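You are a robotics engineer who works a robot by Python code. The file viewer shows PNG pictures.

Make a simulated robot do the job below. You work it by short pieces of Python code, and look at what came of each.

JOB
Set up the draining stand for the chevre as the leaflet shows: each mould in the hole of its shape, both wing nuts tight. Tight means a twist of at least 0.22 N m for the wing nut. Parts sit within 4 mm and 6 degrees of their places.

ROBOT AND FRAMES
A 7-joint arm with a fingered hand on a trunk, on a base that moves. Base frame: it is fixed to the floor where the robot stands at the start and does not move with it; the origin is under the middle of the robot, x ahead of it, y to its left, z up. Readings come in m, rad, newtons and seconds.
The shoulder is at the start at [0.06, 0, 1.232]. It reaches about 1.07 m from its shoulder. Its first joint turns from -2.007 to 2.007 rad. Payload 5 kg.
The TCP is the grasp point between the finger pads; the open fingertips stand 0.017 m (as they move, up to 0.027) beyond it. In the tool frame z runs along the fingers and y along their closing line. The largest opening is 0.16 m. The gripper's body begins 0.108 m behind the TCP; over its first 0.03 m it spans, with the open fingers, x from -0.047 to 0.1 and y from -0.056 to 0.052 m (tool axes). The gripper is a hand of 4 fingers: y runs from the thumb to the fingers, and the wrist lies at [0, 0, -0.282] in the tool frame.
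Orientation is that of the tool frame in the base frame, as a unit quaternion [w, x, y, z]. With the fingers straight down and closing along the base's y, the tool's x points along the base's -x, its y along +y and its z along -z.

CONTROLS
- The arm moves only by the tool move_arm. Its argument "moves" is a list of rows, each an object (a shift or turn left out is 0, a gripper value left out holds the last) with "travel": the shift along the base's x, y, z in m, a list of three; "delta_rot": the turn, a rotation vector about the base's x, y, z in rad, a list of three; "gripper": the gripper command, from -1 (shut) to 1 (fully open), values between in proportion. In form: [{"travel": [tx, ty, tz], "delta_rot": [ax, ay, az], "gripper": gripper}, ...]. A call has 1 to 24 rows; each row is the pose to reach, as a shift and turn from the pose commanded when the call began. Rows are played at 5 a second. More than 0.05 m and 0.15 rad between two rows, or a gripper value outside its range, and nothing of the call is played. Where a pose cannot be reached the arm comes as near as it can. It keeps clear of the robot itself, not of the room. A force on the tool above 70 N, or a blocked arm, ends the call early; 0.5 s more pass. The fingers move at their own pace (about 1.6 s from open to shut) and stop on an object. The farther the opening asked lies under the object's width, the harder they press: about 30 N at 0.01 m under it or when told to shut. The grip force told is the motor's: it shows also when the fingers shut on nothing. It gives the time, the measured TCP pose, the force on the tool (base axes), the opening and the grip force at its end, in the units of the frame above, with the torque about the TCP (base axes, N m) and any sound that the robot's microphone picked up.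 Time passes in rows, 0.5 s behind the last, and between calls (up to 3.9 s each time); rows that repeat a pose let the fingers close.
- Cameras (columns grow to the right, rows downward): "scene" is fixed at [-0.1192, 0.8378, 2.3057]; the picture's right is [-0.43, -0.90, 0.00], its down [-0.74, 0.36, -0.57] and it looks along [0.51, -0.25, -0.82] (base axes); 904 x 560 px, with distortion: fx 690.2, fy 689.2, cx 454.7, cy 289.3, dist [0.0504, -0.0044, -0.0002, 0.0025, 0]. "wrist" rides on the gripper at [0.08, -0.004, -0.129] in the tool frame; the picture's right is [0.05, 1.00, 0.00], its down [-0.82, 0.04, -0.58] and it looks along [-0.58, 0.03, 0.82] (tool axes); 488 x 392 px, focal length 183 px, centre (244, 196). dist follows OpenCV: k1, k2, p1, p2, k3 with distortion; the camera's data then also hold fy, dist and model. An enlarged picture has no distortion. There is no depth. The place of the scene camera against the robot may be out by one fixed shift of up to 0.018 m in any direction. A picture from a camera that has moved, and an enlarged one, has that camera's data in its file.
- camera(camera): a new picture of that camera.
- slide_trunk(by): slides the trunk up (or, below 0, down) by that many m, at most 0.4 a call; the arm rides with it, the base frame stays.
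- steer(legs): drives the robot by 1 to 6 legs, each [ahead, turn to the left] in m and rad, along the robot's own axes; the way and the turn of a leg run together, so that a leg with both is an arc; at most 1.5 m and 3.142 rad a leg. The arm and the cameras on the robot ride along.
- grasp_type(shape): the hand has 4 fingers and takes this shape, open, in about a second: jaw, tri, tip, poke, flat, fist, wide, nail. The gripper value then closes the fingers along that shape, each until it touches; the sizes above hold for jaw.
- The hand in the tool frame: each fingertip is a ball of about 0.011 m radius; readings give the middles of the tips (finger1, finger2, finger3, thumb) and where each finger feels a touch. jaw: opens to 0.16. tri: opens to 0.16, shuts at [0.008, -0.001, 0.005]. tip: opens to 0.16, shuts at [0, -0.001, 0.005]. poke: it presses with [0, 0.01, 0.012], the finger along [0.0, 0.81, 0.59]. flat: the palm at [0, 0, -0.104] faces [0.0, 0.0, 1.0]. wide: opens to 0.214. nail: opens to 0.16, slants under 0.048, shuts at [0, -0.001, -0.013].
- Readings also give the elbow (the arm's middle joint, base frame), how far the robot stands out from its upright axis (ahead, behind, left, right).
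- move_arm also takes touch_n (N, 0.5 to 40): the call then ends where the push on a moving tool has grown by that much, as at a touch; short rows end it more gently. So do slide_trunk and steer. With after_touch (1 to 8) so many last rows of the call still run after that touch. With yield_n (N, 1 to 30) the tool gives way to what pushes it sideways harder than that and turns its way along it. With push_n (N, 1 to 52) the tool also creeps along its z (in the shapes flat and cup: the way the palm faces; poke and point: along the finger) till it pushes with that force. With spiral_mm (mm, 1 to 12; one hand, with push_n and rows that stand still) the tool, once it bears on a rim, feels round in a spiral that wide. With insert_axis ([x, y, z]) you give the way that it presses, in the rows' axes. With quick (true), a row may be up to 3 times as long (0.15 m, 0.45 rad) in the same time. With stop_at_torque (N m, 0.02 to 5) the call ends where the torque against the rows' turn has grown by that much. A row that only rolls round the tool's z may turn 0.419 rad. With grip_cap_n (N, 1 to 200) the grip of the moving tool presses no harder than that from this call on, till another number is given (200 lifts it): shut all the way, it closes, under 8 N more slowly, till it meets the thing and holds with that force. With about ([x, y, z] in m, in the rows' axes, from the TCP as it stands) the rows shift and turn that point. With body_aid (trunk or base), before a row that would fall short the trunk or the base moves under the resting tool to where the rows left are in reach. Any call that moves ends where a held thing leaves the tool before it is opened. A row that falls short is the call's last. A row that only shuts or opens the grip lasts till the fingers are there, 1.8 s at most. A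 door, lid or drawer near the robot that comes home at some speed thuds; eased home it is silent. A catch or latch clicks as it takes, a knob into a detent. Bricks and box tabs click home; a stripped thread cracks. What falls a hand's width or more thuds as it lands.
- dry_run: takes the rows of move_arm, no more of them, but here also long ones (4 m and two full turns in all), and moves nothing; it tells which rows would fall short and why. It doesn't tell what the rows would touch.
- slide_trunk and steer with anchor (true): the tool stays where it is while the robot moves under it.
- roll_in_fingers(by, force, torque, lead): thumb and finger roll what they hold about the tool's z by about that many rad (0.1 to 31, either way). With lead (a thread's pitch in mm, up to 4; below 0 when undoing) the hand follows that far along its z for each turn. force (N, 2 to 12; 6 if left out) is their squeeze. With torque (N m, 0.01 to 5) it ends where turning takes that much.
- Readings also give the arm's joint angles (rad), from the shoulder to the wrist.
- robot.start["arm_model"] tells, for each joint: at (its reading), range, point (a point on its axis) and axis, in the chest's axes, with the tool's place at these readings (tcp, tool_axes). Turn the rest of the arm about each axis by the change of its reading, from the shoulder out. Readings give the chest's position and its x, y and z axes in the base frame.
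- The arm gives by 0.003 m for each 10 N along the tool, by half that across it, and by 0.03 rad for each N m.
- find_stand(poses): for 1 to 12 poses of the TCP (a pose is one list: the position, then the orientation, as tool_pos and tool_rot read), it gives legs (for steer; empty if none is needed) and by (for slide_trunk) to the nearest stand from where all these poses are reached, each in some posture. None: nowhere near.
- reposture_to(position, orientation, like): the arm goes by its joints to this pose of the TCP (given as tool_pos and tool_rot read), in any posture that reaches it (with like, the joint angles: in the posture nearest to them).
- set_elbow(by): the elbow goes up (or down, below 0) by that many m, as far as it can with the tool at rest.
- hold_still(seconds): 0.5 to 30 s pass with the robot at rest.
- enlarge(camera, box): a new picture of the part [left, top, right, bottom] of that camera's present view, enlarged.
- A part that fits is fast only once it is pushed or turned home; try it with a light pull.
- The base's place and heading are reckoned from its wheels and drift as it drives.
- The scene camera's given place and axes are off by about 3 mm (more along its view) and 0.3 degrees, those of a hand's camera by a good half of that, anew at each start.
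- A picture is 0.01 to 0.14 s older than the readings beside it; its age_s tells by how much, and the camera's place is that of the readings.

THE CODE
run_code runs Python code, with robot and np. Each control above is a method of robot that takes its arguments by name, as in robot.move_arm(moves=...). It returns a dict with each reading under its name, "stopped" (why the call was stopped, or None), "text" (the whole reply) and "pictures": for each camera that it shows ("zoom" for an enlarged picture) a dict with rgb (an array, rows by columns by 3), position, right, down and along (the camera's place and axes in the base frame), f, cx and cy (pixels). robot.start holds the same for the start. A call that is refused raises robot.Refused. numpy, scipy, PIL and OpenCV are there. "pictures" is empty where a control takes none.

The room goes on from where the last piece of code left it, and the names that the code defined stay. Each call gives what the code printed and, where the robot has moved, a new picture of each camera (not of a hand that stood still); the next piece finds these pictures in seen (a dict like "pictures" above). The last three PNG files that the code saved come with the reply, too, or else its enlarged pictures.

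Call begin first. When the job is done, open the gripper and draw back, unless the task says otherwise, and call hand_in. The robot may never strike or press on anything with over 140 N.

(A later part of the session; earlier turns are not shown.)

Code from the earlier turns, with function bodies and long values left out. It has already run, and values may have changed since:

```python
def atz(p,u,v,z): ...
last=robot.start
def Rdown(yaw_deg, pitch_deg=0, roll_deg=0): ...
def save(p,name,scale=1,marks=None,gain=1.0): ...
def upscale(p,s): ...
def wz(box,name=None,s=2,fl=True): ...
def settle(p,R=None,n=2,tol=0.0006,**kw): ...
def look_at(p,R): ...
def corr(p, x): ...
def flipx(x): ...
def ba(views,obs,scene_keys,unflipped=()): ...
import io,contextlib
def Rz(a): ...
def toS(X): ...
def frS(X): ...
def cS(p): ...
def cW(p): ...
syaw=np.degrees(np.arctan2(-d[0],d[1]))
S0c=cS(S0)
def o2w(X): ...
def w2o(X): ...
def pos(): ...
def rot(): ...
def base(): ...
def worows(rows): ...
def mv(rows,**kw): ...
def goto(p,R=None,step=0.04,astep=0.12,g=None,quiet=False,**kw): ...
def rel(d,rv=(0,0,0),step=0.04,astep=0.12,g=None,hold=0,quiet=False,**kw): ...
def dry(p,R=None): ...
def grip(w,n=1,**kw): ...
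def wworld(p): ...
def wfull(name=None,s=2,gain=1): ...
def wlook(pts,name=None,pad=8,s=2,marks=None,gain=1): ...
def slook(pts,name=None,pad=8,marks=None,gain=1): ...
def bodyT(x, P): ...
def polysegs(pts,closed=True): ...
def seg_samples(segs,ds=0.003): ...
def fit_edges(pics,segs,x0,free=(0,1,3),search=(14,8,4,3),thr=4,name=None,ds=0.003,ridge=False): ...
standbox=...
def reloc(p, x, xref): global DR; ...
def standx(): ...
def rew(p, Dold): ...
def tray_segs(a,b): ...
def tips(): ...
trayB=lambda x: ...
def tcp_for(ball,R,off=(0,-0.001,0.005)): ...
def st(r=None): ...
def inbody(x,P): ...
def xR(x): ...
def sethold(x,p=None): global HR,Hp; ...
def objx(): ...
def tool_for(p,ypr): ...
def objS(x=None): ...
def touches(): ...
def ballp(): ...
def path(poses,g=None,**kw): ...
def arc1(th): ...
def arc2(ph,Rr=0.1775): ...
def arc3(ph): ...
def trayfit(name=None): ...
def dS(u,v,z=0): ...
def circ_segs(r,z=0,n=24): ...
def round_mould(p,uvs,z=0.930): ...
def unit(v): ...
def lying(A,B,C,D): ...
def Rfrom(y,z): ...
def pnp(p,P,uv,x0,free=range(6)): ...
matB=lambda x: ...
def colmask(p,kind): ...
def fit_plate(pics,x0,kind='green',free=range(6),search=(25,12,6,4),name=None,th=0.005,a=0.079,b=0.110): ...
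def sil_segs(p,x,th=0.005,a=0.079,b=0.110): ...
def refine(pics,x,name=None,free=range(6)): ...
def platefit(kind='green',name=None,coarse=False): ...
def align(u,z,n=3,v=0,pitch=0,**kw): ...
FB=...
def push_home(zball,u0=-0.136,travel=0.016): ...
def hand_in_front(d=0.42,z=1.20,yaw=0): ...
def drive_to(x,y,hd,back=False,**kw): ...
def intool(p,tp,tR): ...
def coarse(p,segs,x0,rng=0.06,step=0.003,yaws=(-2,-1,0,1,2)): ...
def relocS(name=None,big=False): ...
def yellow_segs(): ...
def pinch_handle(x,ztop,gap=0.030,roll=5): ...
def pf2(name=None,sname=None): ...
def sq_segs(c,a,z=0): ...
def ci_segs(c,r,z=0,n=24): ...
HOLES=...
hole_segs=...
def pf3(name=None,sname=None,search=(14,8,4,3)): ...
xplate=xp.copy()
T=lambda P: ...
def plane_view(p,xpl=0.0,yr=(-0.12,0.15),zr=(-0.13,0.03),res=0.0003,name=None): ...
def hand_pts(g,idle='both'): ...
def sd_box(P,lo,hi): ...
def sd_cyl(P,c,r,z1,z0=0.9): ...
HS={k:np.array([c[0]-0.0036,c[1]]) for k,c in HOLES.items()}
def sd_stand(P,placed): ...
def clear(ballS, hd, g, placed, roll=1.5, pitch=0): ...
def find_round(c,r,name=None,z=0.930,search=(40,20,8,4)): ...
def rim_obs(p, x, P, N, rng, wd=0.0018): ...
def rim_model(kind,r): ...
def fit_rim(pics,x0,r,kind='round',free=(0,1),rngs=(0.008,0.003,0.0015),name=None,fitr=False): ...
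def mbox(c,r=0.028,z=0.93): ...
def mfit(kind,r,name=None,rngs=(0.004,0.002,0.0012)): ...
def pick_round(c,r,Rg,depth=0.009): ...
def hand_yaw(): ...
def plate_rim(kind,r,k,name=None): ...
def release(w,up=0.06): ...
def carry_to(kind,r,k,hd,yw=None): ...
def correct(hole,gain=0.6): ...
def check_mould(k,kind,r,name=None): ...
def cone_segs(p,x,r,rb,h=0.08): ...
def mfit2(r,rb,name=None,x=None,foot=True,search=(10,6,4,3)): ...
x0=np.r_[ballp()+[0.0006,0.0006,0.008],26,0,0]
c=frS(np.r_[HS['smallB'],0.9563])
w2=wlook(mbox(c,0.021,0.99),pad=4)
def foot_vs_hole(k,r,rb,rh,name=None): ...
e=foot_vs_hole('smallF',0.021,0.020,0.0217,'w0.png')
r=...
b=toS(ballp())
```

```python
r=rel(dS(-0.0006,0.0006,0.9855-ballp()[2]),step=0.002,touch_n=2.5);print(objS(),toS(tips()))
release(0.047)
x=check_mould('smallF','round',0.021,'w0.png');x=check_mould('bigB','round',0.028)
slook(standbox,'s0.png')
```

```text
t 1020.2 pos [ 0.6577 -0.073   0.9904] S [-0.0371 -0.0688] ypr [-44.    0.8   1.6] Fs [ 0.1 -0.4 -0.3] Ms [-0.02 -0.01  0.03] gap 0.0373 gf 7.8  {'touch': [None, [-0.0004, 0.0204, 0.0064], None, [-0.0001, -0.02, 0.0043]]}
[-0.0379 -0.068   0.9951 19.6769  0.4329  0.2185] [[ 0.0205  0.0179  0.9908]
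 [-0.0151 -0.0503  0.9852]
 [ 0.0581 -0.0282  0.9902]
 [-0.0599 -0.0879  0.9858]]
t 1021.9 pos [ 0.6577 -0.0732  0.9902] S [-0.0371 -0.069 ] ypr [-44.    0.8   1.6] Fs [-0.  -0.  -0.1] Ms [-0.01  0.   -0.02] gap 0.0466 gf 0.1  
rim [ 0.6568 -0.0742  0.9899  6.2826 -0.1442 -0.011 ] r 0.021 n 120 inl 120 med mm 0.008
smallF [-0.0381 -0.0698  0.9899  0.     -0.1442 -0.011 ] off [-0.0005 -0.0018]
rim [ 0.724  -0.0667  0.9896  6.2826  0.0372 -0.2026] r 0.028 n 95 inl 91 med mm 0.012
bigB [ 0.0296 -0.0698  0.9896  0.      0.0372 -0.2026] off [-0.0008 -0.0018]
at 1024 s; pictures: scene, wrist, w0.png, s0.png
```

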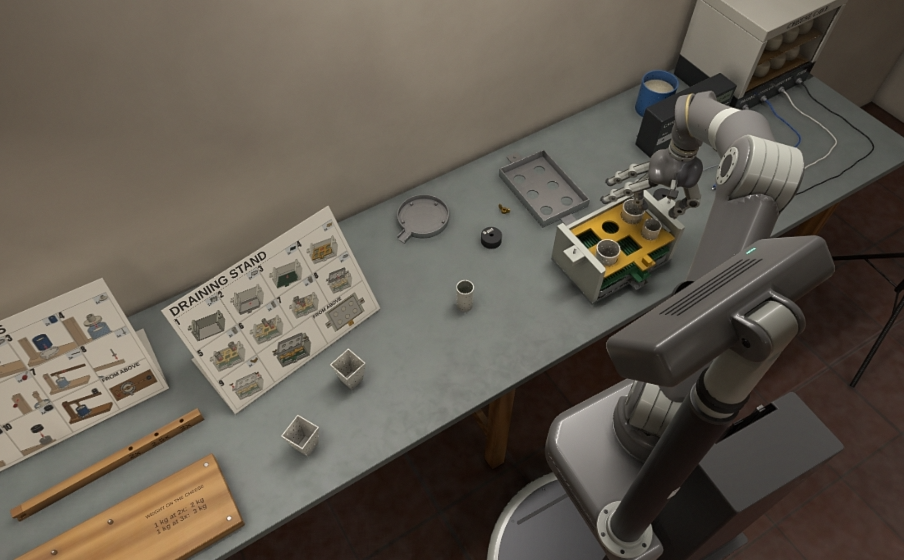

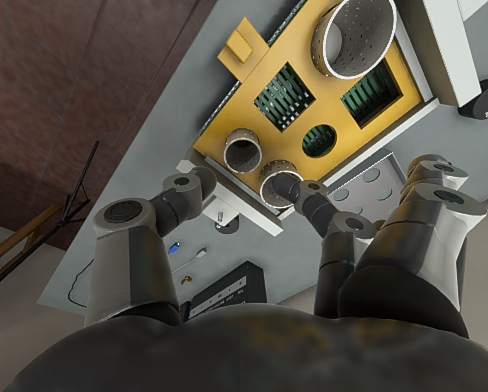

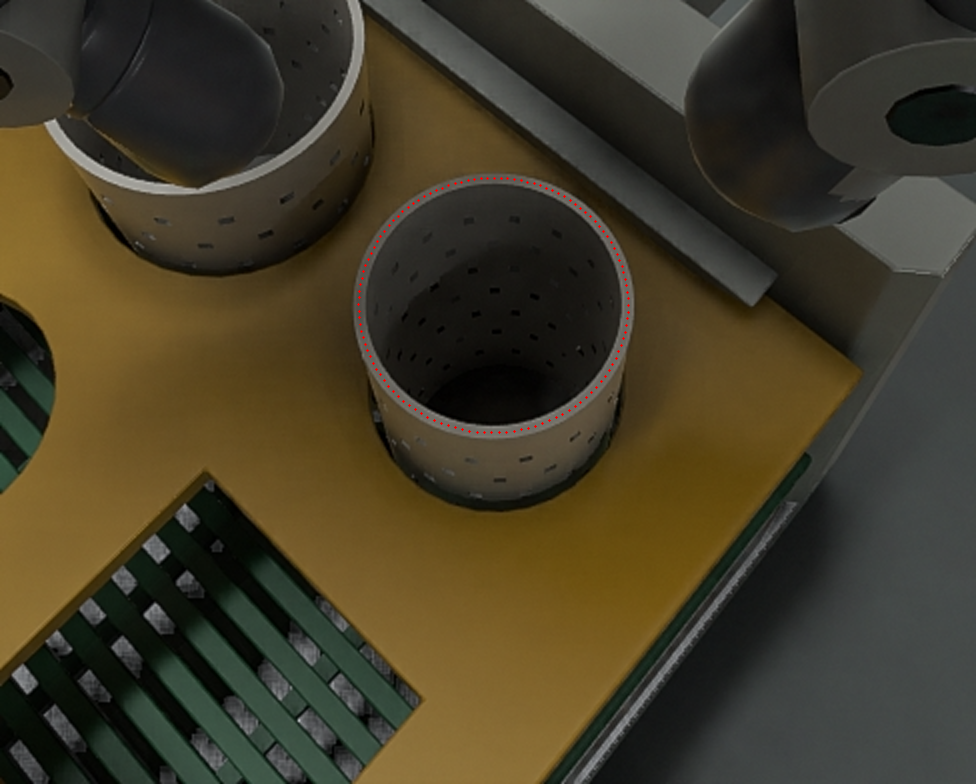

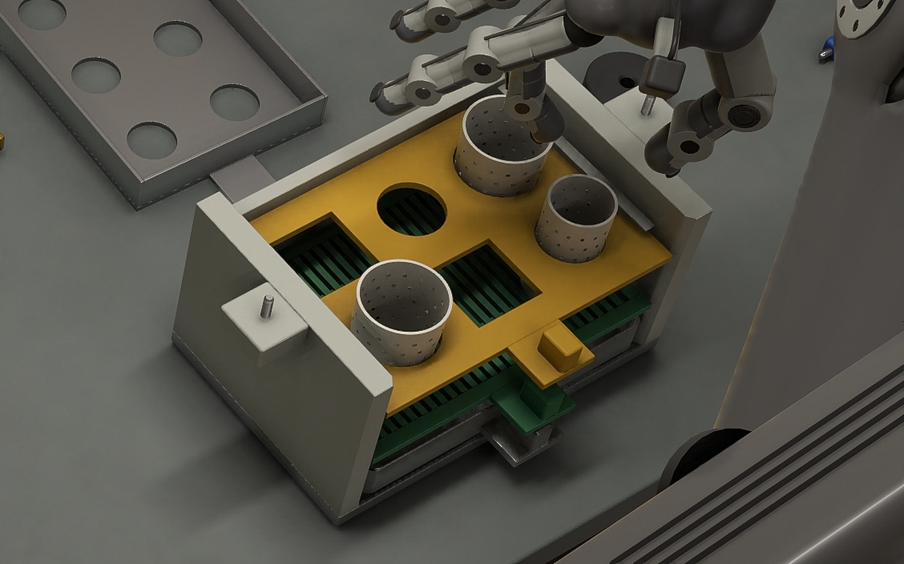

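```python
goto(np.r_[pos()[:2],1.09],quiet=True)
Rg=Rdown(-70,0,1.5)
goto(tcp_for([0.729,0.400,1.08],Rg),Rg,quiet=True)
x=pick_round((0.729,0.400),0.021,Rg,depth=0.009)
x=fit_rim([wlook(mbox(x,0.021),pad=4)],x,0.021,free=(0,1,2),rngs=(0.003,0.002),name='w1.png');e=inbody(x,ballp());print(e)
assert np.abs(e[:2]).max()<0.003
grip(2*0.021+0.002,grip_cap_n=8);grip(0.026,n=3,grip_cap_n=8)
sethold(x);mfit2(0.021,0.020)
rel([0,0,0.02],step=0.005,hold=1);mfit2(0.021,0.020,'w1.png')
```

```text
t 1028.6 pos [0.7295 0.3982 1.0838] S [0.0859 0.3917] ypr [-70.    0.1   1.3] Fs [0.1 0.1 0.1] Ms [0. 0. 0.] gap 0.0593 gf 0.0  
rim [0.728  0.4028 0.93   0.     0.     0.    ] r 0.021 n 120 inl 120 med mm 0.025
t 1033.7 pos [0.7287 0.4032 0.9271] S [0.0856 0.3968] ypr [-70.   -0.2   1.3] Fs [1.  1.1 0.3] Ms [ 0.03  0.01 -0.01] gap 0.0592 gf 0.1  
rim [0.7283 0.4016 0.9306 0.     0.     0.    ] r 0.021 n 120 inl 120 med mm 0.027
offset [-0.0004  0.0013 -0.0085]
t 1034.7 pos [0.7296 0.4009 0.9268] S [0.0863 0.3943] ypr [-70.    0.3   1.8] Fs [-0.6  0.1  0.3] Ms [ 0.02 -0.04 -0.01] gap 0.0592 gf 0.1  
offset [ 0.0006 -0.001  -0.0089]
rim [0.727  0.4021 0.9301 0.     0.     0.    ] r 0.021 n 116 inl 116 med mm 0.025
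[ 0.0018 -0.0015 -0.0083]
t 1035.8 pos [0.7295 0.4012 0.9266] S [0.0862 0.3947] ypr [-70.    0.2   1.7] Fs [-0.3 -0.1  0. ] Ms [-0.01  0.02  0.  ] gap 0.0422 gf 0.0  
t 1037.3 pos [0.7295 0.4012 0.9265] S [0.0862 0.3947] ypr [-70.    0.2   1.7] Fs [-0.1  0.   0. ] Ms [-0.04  0.    0.01] gap 0.0363 gf 8.0  {'touch': [None, [0.0001, 0.0203, 0.0062], None, [-0.0002, -0.0198, 0.0035]]}
hold [ 0.0017 -0.0019 -0.0036] [70.02  1.51 -0.76]
fit [ 0.7278  0.4023  0.9305  0.      0.8295 -0.354 ] n 262 of 273 inl 253 med 0.16
 rim-ball [ 0.0011 -0.0014 -0.009 ] S [ 0.0846  0.396   0.9305 -6.2826  0.8295 -0.354 ]
t 1038.4 pos [0.7283 0.4039 0.9476] S [0.0853 0.3976] ypr [-70.    0.3   1.8] Fs [-0.6 -0.3 -1. ] Ms [ 0.03  0.02 -0.02] gap 0.0363 gf 7.7  {'touch': [None, [0.0004, 0.0202, 0.0059], None, [0.0001, -0.0203, 0.0039]]}
fit [ 0.7292  0.4044  0.9486  0.0021  0.3423 -0.9229] n 235 of 273 inl 171 med 0.66
 rim-ball [-0.0017 -0.0006 -0.0061] S [ 0.0863  0.3979  0.9486 -6.2805  0.3423 -0.9229]
at 1038 s; pictures: scene, wrist, w1.png
```

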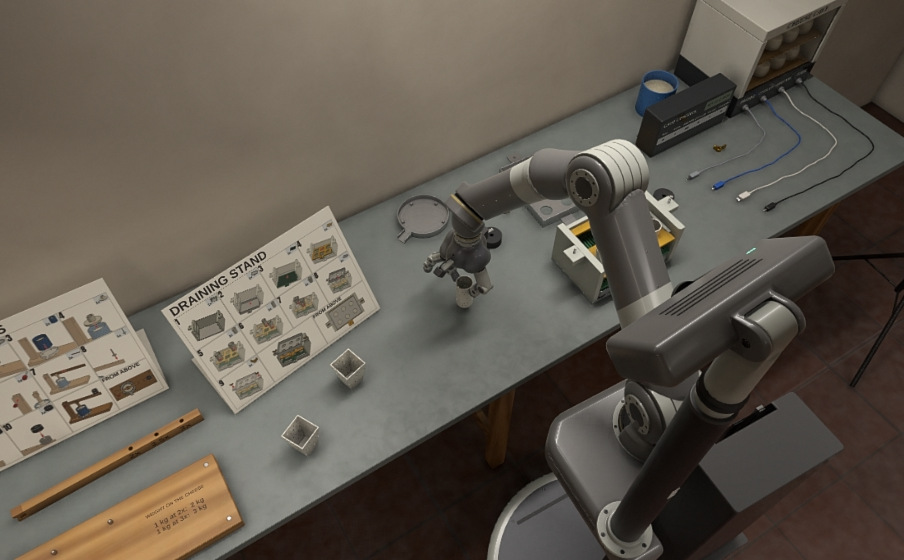

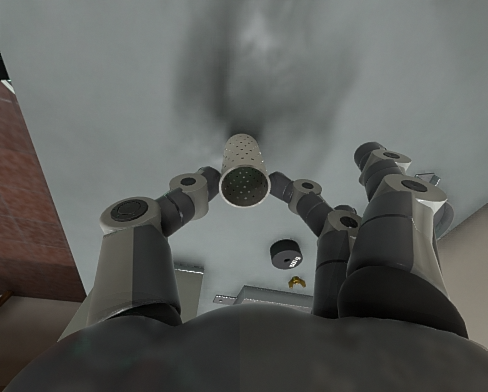

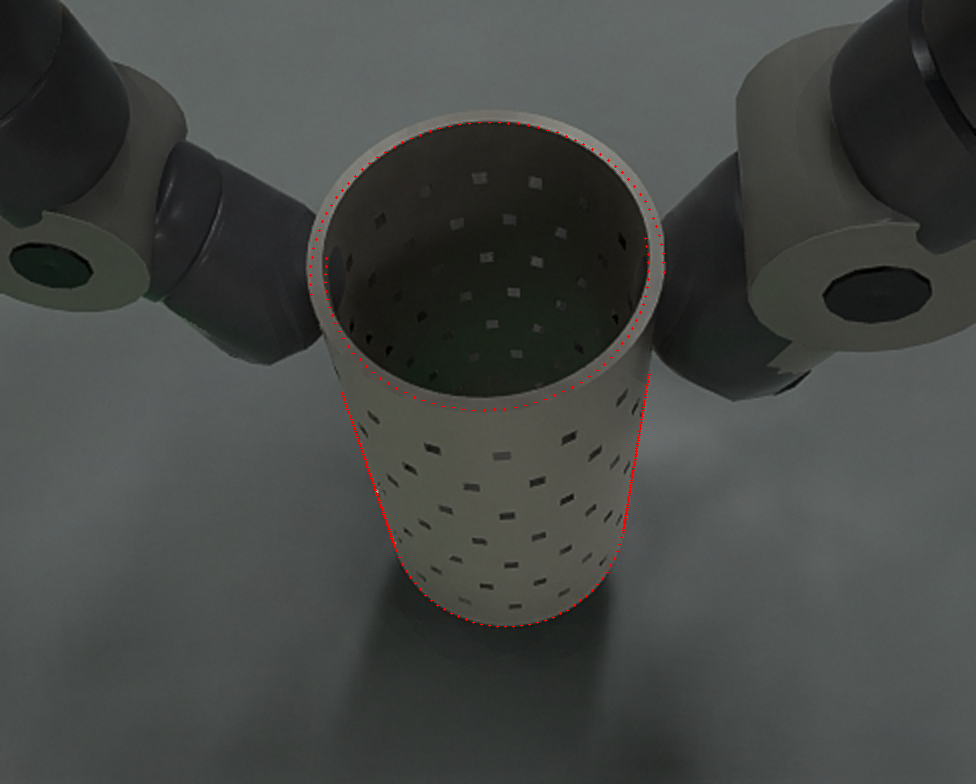

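```python
_mfit2=mfit2
def mfit2(r,rb,name=None,x=None,foot=True,search=(5,4,3)):
    x=objx() if x is None else x;w=wlook(bodyT(x,np.array([[i*(r+0.008),j*(r+0.008),z] for i in(-1,1) for j in(-1,1) for z in(0,-0.08)])),pad=4)
    x=fit_rim([w],x,r,free=(0,1,2),rngs=(0.004,0.002))
    return _mfit2(r,rb,name,x,foot,search)
mfit2(0.021,0.020,'w1.png')
goto(np.r_[pos()[:2],1.118],step=0.02,quiet=True)
yw=objx()[3]+((syaw+28-90)-hand_yaw())
p,R=tool_for(frS(np.r_[HS['smallB'],1.12]),[yw,0,0]);goto(p,R,step=0.025,astep=0.1,quiet=True)
p,R=tool_for(frS(np.r_[HS['smallB'],1.052]),[yw,0,0]);rr=goto(p,R,step=0.008,quiet=True,touch_n=3);settle(p,R)
e=foot_vs_hole('smallB',0.021,0.020,0.0217,'w0.png')
```

```text
rim [ 0.7295  0.4041  0.9507  0.0021  0.3423 -0.9229] r 0.021 n 118 inl 118 med mm 0.05
fit [ 0.7295  0.4042  0.951   0.0021  0.7473 -0.3429] n 253 of 273 inl 246 med 0.21
 rim-ball [-0.0019 -0.0005 -0.0085] S [ 0.0865  0.3977  0.951  -6.2805  0.7473 -0.3429]
t 1048.6 pos [0.7175 0.0016 1.0471] S [ 0.0305 -0.0012] ypr [-55.9   0.3   2.3] Fs [-0.3 -0.9 -0.4] Ms [-0.   -0.01  0.03] gap 0.0366 gf 8.3  {'touch': [None, [0.0008, 0.0197, 0.0056], None, [0.0001, -0.02, 0.0042]]}
[' n 487 of 644 inl 413 med 0.48', ' n 270 of 273 inl 258 med 0.19', ' n 46 of 46 inl 45 med 0.35']
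plate z 0.9578 foot-hole(plate fit) [-0.0012 -0.0008  0.0138] (arc) [-0.0012 -0.0005  0.0138] tilt [0.0249 0.1153] ball [ 0.0005 -0.0009 -0.0095]
at 1049 s; pictures: scene, wrist, w1.png, w0.png
```

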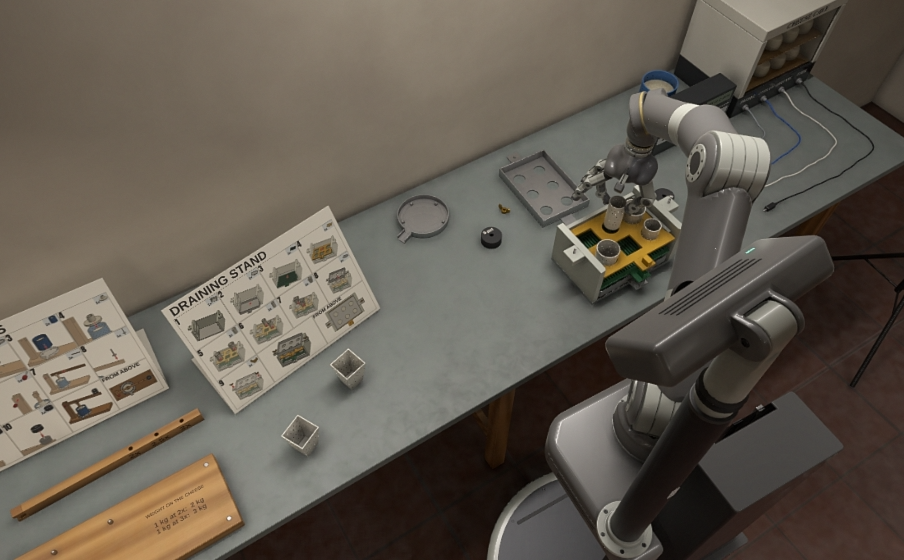

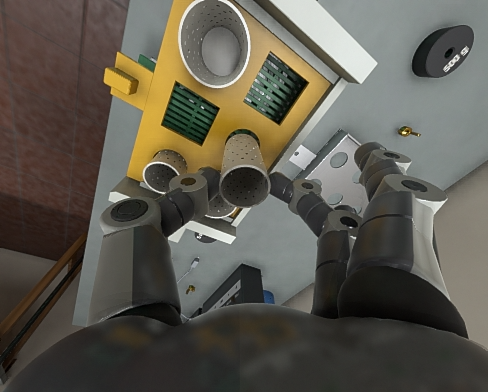

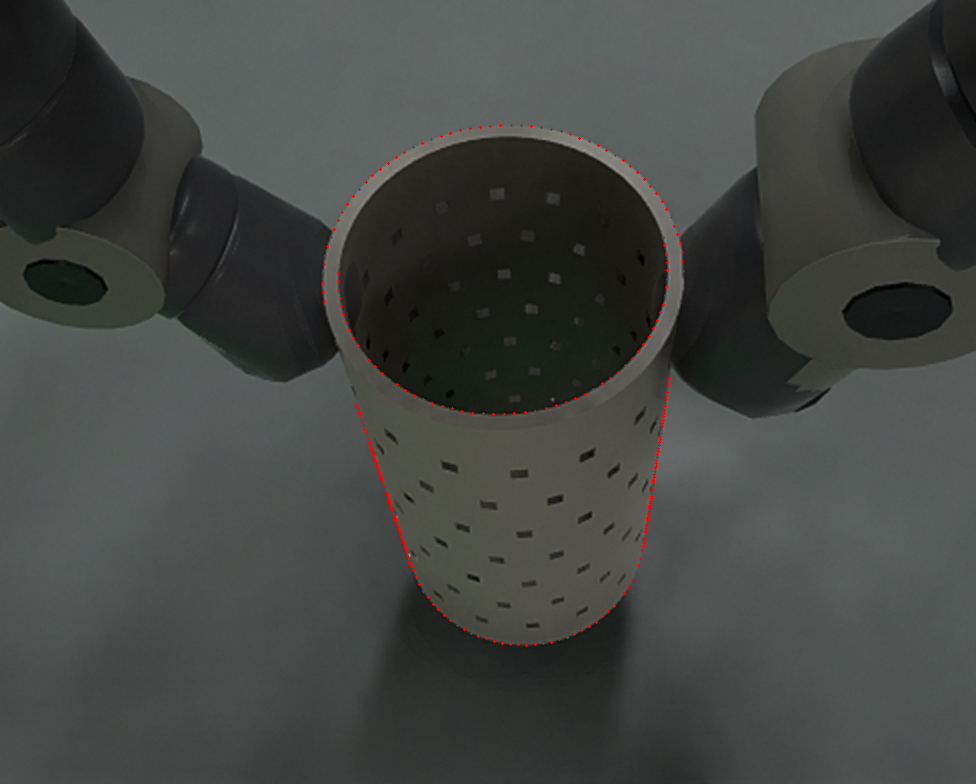

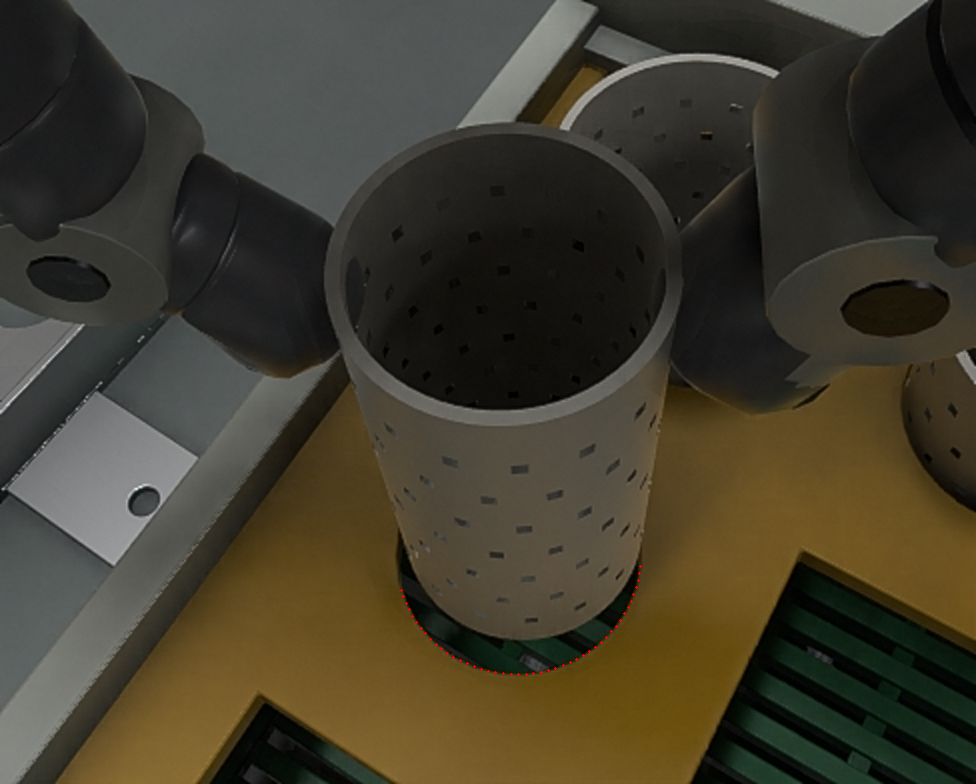

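```python
rel([e[0],e[1],e[2]+0.004],step=0.004,touch_n=2.5,quiet=True)
e=foot_vs_hole('smallB',0.021,0.020,0.0217)
if np.hypot(*e[:2])>0.0012:
    rel([e[0]*0.8,e[1]*0.8,0],quiet=True);e=foot_vs_hole('smallB',0.021,0.020,0.0217)
assert np.hypot(*e[:2])<0.0015
r=rel([e[0]*0.6,e[1]*0.6,-0.010],step=0.002,touch_n=2.5)
if not r['stopped']: r=rel([0,0,-0.022],step=0.003,touch_n=2.5)
if not r['stopped']:
    mfit2(0.021,0.020,foot=False);o=objS()[:2]-HS['smallB'];print(o)
    r=rel(dS(-0.5*o[0],-0.5*o[1],0.9905-objx()[2]),step=0.002,touch_n=2.5);print(objS(),toS(tips()))
    if objx()[2]<0.997:
        release(0.048);x=check_mould('smallB','round',0.021,'w0.png')
slook(standbox,'s0.png')
```

```text
[' n 495 of 644 inl 423 med 0.46', ' n 270 of 273 inl 259 med 0.16', ' n 46 of 46 inl 46 med 0.35']
plate z 0.9566 foot-hole(plate fit) [-0.0003 -0.0008  0.0052] (arc) [-0.0003 -0.0006  0.0052] tilt [-0.0521  0.0093] ball [-0.0001 -0.0002 -0.0082]
t 1051.1 pos [0.7169 0.0038 1.0277] S [0.0302 0.0011] ypr [-55.9   0.3   2.3] Fs [ 0.2 -0.2  0.3] Ms [-0.   -0.01  0.  ] gap 0.0366 gf 7.4  {'touch': [None, [0.0003, 0.0201, 0.0058], None, [-0.0005, -0.0185, 0.0044]]}
t 1053.1 pos [0.7168 0.0018 1.005 ] S [ 0.0298 -0.0009] ypr [-56.    0.4   2.4] Fs [ 0.1  0.3 -0.3] Ms [0.02 0.02 0.04] gap 0.0366 gf 7.9  {'touch': [None, [-0.0007, 0.0202, 0.006], None, [-0.0001, -0.0199, 0.0046]]}
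rim [ 0.7167  0.0014  1.0094 14.0081 -0.1267  0.0958] r 0.021 n 105 inl 102 med mm 0.053
fit [ 0.7167  0.0014  1.0096 14.0081  0.0581 -0.0247] n 225 of 234 inl 205 med 0.19
 rim-ball [-0.0006  0.0001 -0.0096] S [ 0.0297 -0.0013  1.0096  7.7255  0.0581 -0.0247]
[-0.0007 -0.0013]
t 1055.5 pos [0.7166 0.0027 0.9882] S [0.0297 0.    ] ypr [-56.    0.4   2.4] Fs [ 0.  -0.5  0.5] Ms [ 0.02 -0.02 -0.01] gap 0.0366 gf 7.4  {'touch': [None, [0.0003, 0.0191, 0.0056], None, [-0.0001, -0.0203, 0.0039]]}
[ 0.0296 -0.0004  0.9928  7.7255  0.0581 -0.0247] [[ 0.1001  0.0705  0.9887]
 [ 0.0549  0.0135  0.9839]
 [ 0.1294  0.0189  0.9886]
 [ 0.0025 -0.014   0.9825]]
t 1057.2 pos [0.7168 0.0027 0.9884] S [0.0299 0.    ] ypr [-56.    0.3   2.3] Fs [-0.2  0.1 -0. ] Ms [-0.01  0.   -0.01] gap 0.0475 gf 0.0  
rim [ 0.7157  0.0035  0.9902  6.2826 -0.1069  0.2248] r 0.021 n 120 inl 119 med mm 0.009
smallB [ 0.0289  0.0009  0.9902  0.     -0.1069  0.2248] off [-0.0015  0.0009]
at 1060 s; pictures: scene, wrist, w0.png, s0.png
```

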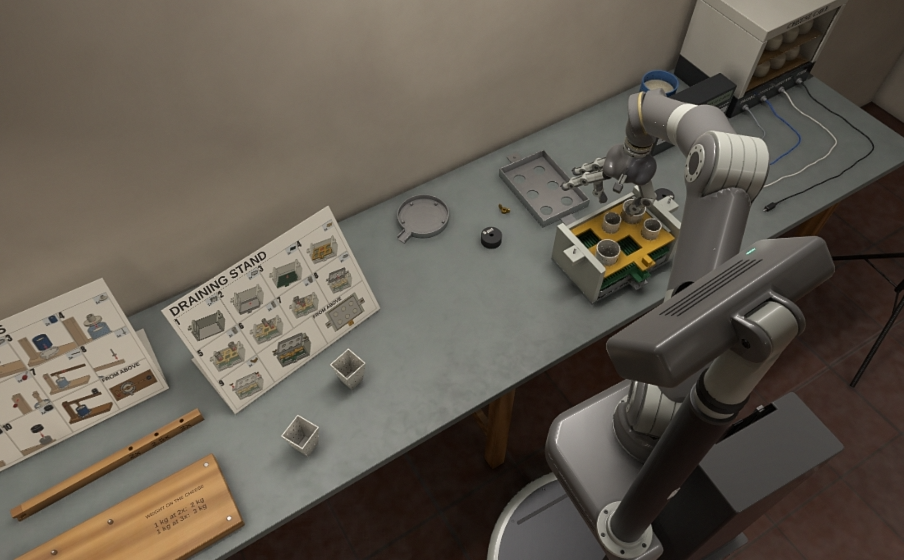

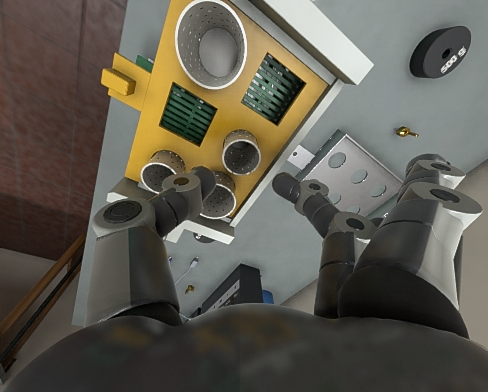

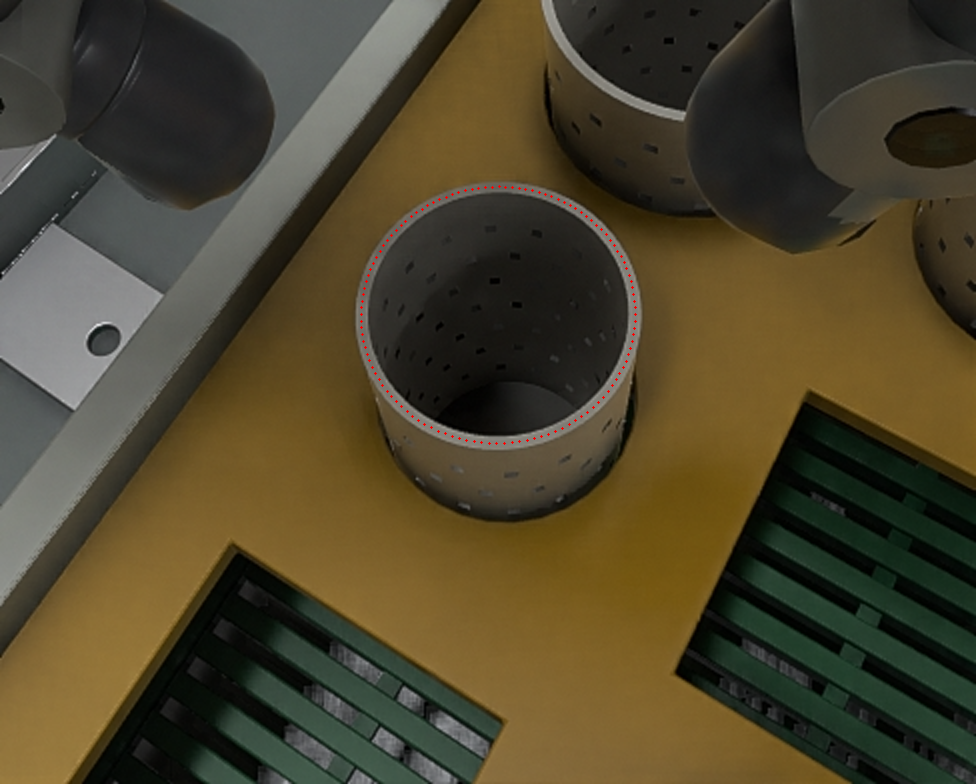

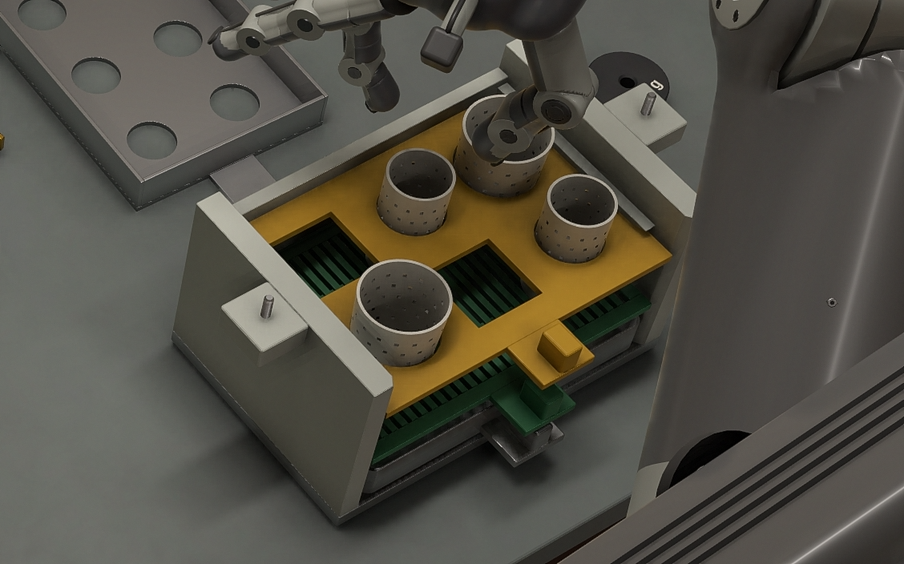

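```python
goto(np.r_[pos()[:2],1.10],quiet=True)
print(atz(S0c,162,310,1.116),atz(S0c,329,206,1.116),atz(S0c,235,413,0.85),atz(S0c,380,309,0.85))
s=slook(mbox((0.656,0.733),0.04));xq2=fit_rim([s],[0.656,0.733,0.93,21,0,0],0.0278,'sq',free=(0,1,3),fitr=True,name='s0.png')
s=slook(mbox((0.549,0.882),0.04));xq1=fit_rim([s],[0.549,0.882,0.93,35,0,0],0.0278,'sq',free=(0,1,3),fitr=True,name='s1.png')
Rg=Rdown(xq2[3]-180,0,-2.3);pp=bodyT(xq2,np.array([0,-0.026,0]))
print(dry(tcp_for(pp+[0,0,0.14],Rg),Rg)['text'][:200])
```

```text
[0.8327 1.0408 1.116 ] [0.9505 0.6398 1.116 ] [0.695  1.0003 0.85  ] [0.8116 0.5985 0.85  ]
rim [ 0.6559  0.7326  0.93   21.9267  0.      0.    ] r 0.0281 n 120 inl 120 med mm 0.011
rim [ 0.5485  0.8801  0.93   33.6147  0.      0.    ] r 0.028 n 120 inl 120 med mm 0.005
dry: every row is in reach
every row is in reach
fingertips at the last pose, as now bent (base frame): [[0.643, 0.594, 1.084], [0.581, 0.667, 1.068], [0.587, 0.573, 1.082], [0.555, 0.731, 1.073]]
at 1060 s; pictures: scene, wrist, s0.png, s1.png
```

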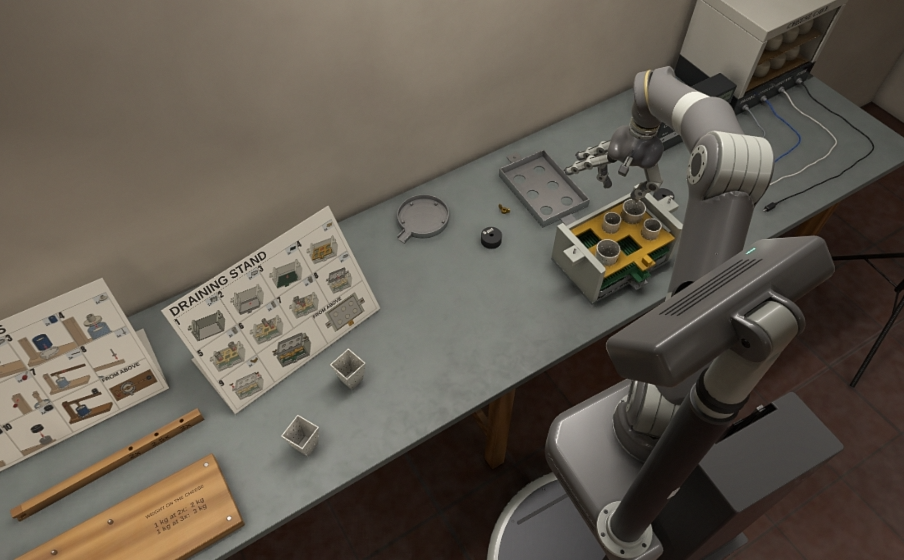

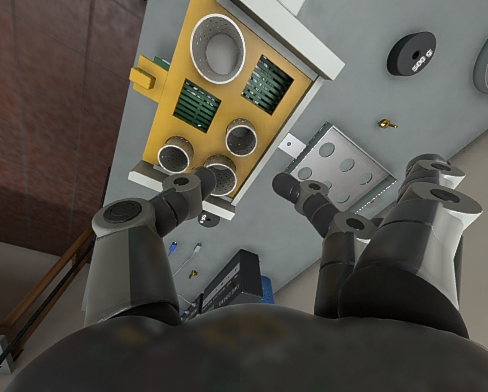

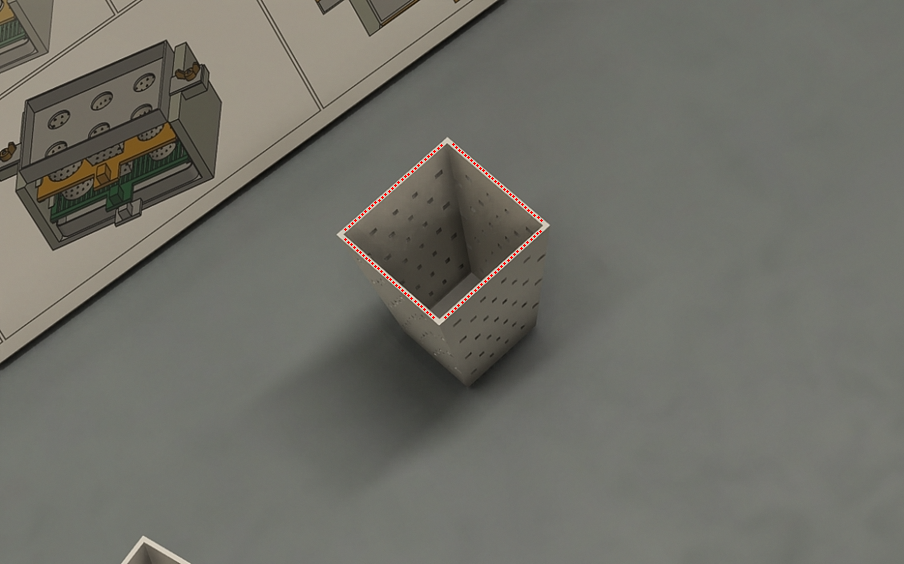

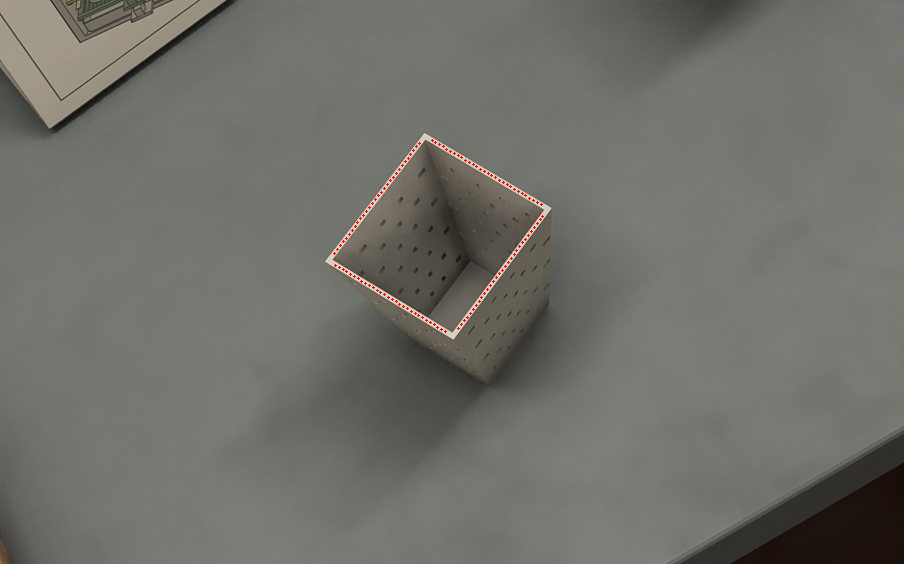

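```python
def approach_sq(xq,depth=0.010,gap=0.013):
    Rg=Rdown(xq[3]-180,0,-2.3);P0=np.array([0,-(0.0271-depth*0.125),-depth])
    goto(tcp_for(bodyT(xq,P0)+[0,0,0.16],Rg),Rg,quiet=True);grip(gap,n=2)
    look_at(tcp_for(bodyT(xq,P0)+[0,0,0.045],Rg),Rg)
    x=fit_rim([wlook(mbox(xq,0.034),pad=4)],xq,0.028,'sq',free=(0,1,2,3),name='w0.png')
    Rg=Rdown(x[3]-180,0,-2.3);p=tcp_for(bodyT(x,P0),Rg)
    goto(p+[0,0,0.028],Rg,step=0.006,quiet=True);settle(p+[0,0,0.028],Rg)
    x=fit_rim([wlook(mbox(xq,0.034),pad=4)],x,0.028,'sq',free=(0,1,2,3),rngs=(0.004,0.002));print('off',inbody(x,ballp())-P0)
    p=tcp_for(bodyT(x,P0),Rg);rr=goto(p,Rg,step=0.004,touch_n=2.5,quiet=True);st()
    x=fit_rim([wlook(mbox(xq,0.034),pad=4)],x,0.028,'sq',free=(0,1,2,3),rngs=(0.004,0.002),name='w1.png');print('off',inbody(x,ballp())-P0)
    return x,P0
x,P0=approach_sq(xq2)
print(last['joint angles'])
```

```text
t 1066.6 pos [0.6664 0.7057 1.084 ] S [0.0567 0.7042] ypr [-157.7    0.4   -2.6] Fs [ 0.1 -0.1 -0.1] Ms [-0.03  0.01  0.01] gap 0.013 gf 0.0  
t 1068.2 pos [0.6659 0.7075 0.9717] S [0.0564 0.7061] ypr [-158.3    0.1   -2.3] Fs [ 0.1  0.3 -0.1] Ms [-0.03  0.02  0.  ] gap 0.013 gf 0.2  
rim [ 0.6541  0.7319  0.9293 21.832   0.      0.    ] r 0.028 n 87 inl 68 med mm 0.041
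t 1070.4 pos [0.6658 0.7069 0.951 ] S [0.0563 0.7055] ypr [-158.3   -0.    -2.2] Fs [ 0.3  0.4 -0.4] Ms [-0.02 -0.02  0.01] gap 0.013 gf 0.2  
rim [ 0.6542  0.7315  0.9283 21.7516  0.      0.    ] r 0.028 n 76 inl 60 med mm 0.047
off [ 0.0016 -0.0001  0.0278]
t 1072.3 pos [0.6617 0.7052 0.9241] S [0.052  0.7043] ypr [-158.1   -0.4   -2.6] Fs [-0.4 -0.3  0.3] Ms [ 0.01 -0.   -0.01] gap 0.013 gf 0.1  
rim [ 0.6542  0.7325  0.9296 21.8586  0.      0.    ] r 0.028 n 67 inl 59 med mm 0.024
off [-0.0032 -0.001  -0.0004]
[-0.522, 0.883, 0.169, 1.484, -0.361, 0.909, 1.716]
at 1072 s; pictures: scene, wrist, w0.png, w1.png
```

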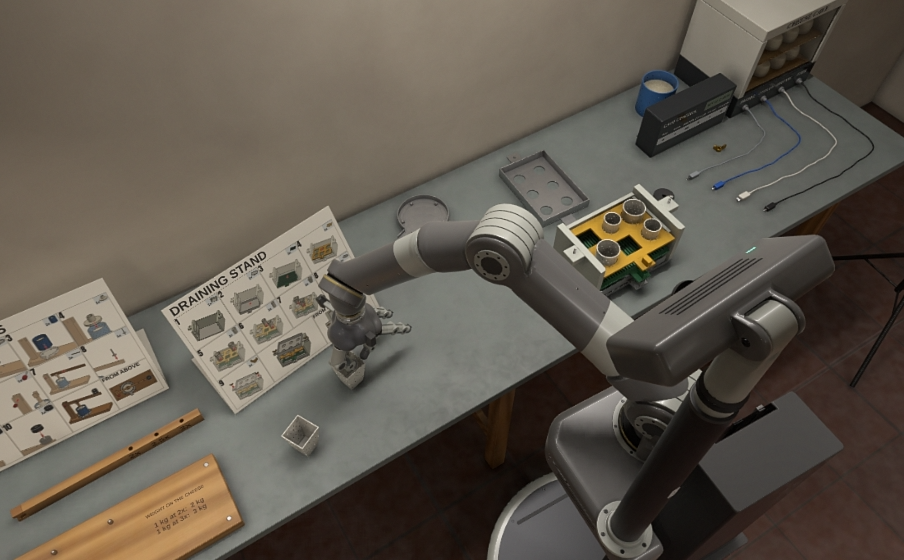

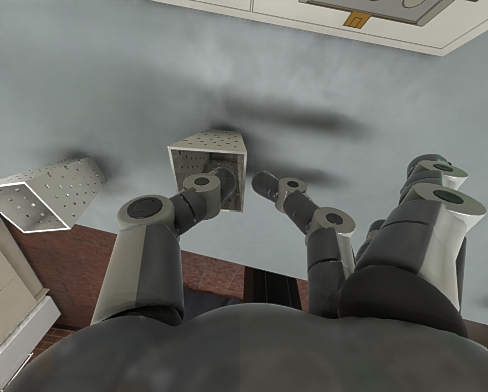

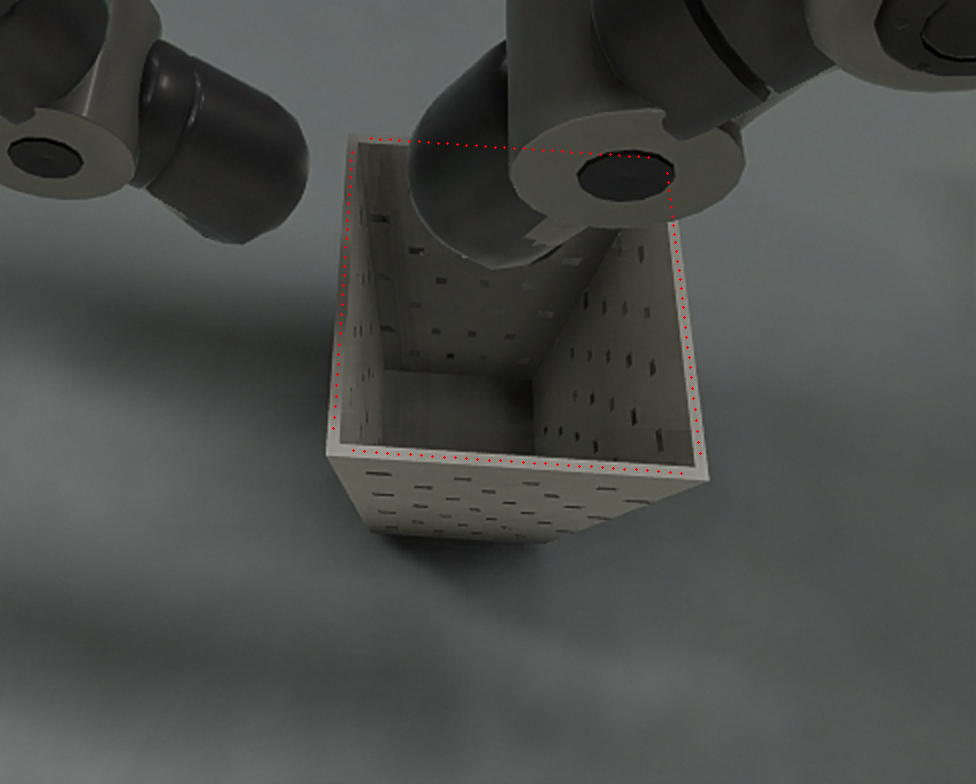

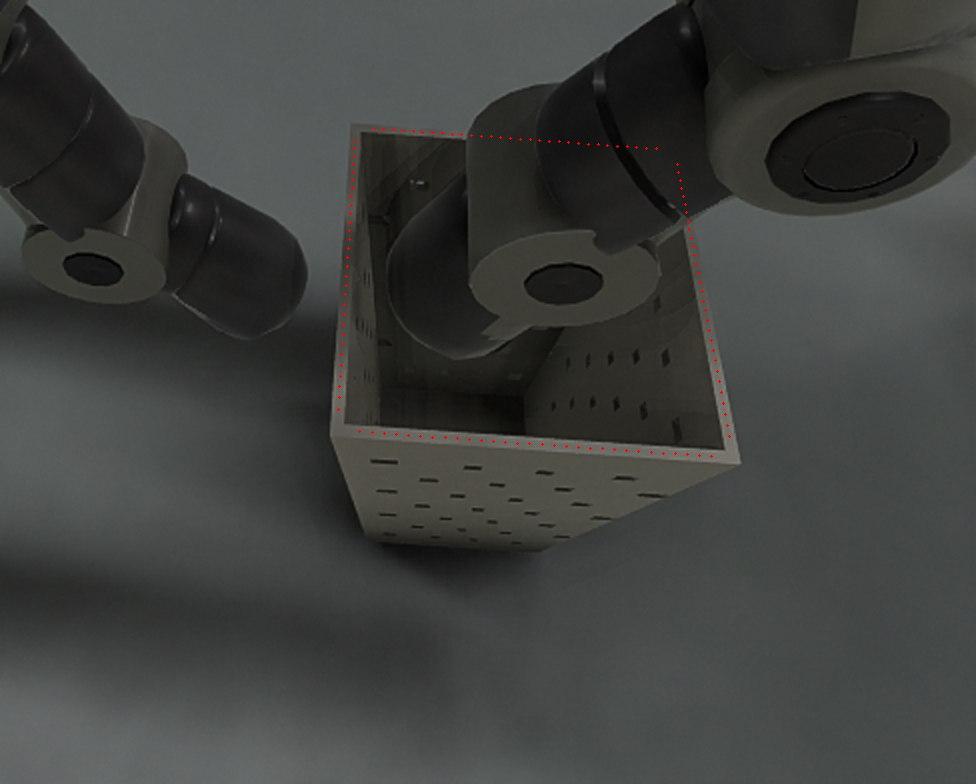

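```python
def sq_out(p,x,r=0.028,rb=0.0178,h=0.08):
    cb=inbody(x,p['position']);C=[(1,1),(-1,1),(-1,-1),(1,-1)];segs=[];vis=[]
    for i in range(4):
        a,b=np.array(C[i]),np.array(C[(i+1)%4]);n=(a+b)/2;n3=np.r_[n,-(r-rb)/h];vis.append((cb-np.r_[n*r,0])@n3>0)
    for i in range(4):
        a,b=np.array(C[i]),np.array(C[(i+1)%4])
        if vis[i]: segs.append((np.r_[a*rb,-h],np.r_[b*rb,-h]))
        if vis[i] or vis[i-1]: segs.append((np.r_[a*(r-(r-rb)*0.15),-0.15*h],np.r_[a*rb,-h]))
    for i in range(4):
        a,b=np.array(C[i]),np.array(C[(i+1)%4]);q=r-0.0018 if vis[i] else r
        segs.append((np.r_[a*q,0],np.r_[b*q,0]))
        q=r if vis[i] else r-0.0018;segs.append((np.r_[a*q,0],np.r_[b*q,0]))
    return segs
def sqfit(name=None,x=None,rim6=False):
    x=objx() if x is None else x;w=wlook(bodyT(x,np.array([[i*0.036,j*0.036,z] for i in(-1,1) for j in(-1,1) for z in(0,-0.08)])),pad=4)
    x=fit_rim([w],x,0.028,'sq',free=range(6) if rim6 else (0,1,2,3),rngs=(0.005,0.003,0.0015))
    x=fit_edges([w],sq_out(w,x),x,free=range(6),search=(5,4,3),name=name,ds=0.001,thr=3)
    with contextlib.redirect_stdout(io.StringIO()): sethold(x)
    print(' ball',inbody(x,ballp()),'S',objS());return w
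e=inbody(x,ballp())-P0;rel(Rz(x[3]).apply([-e[0]*0.7,-e[1]*0.7,0]),quiet=True);print(inbody(x,ballp())-P0)
grip(0.005,grip_cap_n=8);grip(0.0,n=3,grip_cap_n=8)
sqfit(x=x)
rel([0,0,0.008],step=0.002,hold=2);sqfit('w0.png',rim6=True)
```

```text
[-0.0009 -0.0008 -0.0004]
t 1073.9 pos [0.6639 0.7062 0.924 ] S [0.0543 0.7051] ypr [-158.1   -0.4   -2.6] Fs [ 0.  -0.1  0. ] Ms [ 0.02 -0.01  0.01] gap 0.0055 gf 0.1  
t 1075.0 pos [0.6639 0.7062 0.9239] S [0.0543 0.7051] ypr [-158.1   -0.4   -2.6] Fs [-0.1 -0.2  0.1] Ms [-0.02  0.04  0.  ] gap 0.0 gf 8.1  {'touch': [None, [-0.0002, 0.0018, 0.0054], None, [0.0, -0.0009, 0.005]]}
rim [ 0.6538  0.7305  0.9297 21.5577  0.      0.    ] r 0.028 n 77 inl 70 med mm 0.025
fit [ 0.6538  0.7305  0.9298 21.786  -0.0855 -0.8525] n 491 of 605 inl 470 med 0.22
 ball [ 0.0003 -0.0248 -0.0113] S [ 0.047   0.7303  0.9298 15.5034 -0.0855 -0.8525]
t 1076.3 pos [0.6633 0.7093 0.9317] S [0.0542 0.7082] ypr [-158.1   -0.4   -2.6] Fs [ 0.  -0.5 -0.3] Ms [-0.02  0.02  0.  ] gap 0.0 gf 8.0  {'touch': [None, [0.0003, 0.002, 0.0051], None, [-0.0008, -0.0007, 0.0046]]}
rim [ 0.6558  0.7324  0.9389 21.7041  0.4474 -0.6875] r 0.028 n 78 inl 72 med mm 0.002
fit [ 0.6557  0.7324  0.9388 21.7158 -0.0049 -0.9995] n 493 of 605 inl 473 med 0.2
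 ball [-0.0015 -0.0227 -0.0124] S [ 0.0491  0.7319  0.9388 15.4332 -0.0049 -0.9995]
at 1076 s; pictures: scene, wrist, w0.png
```

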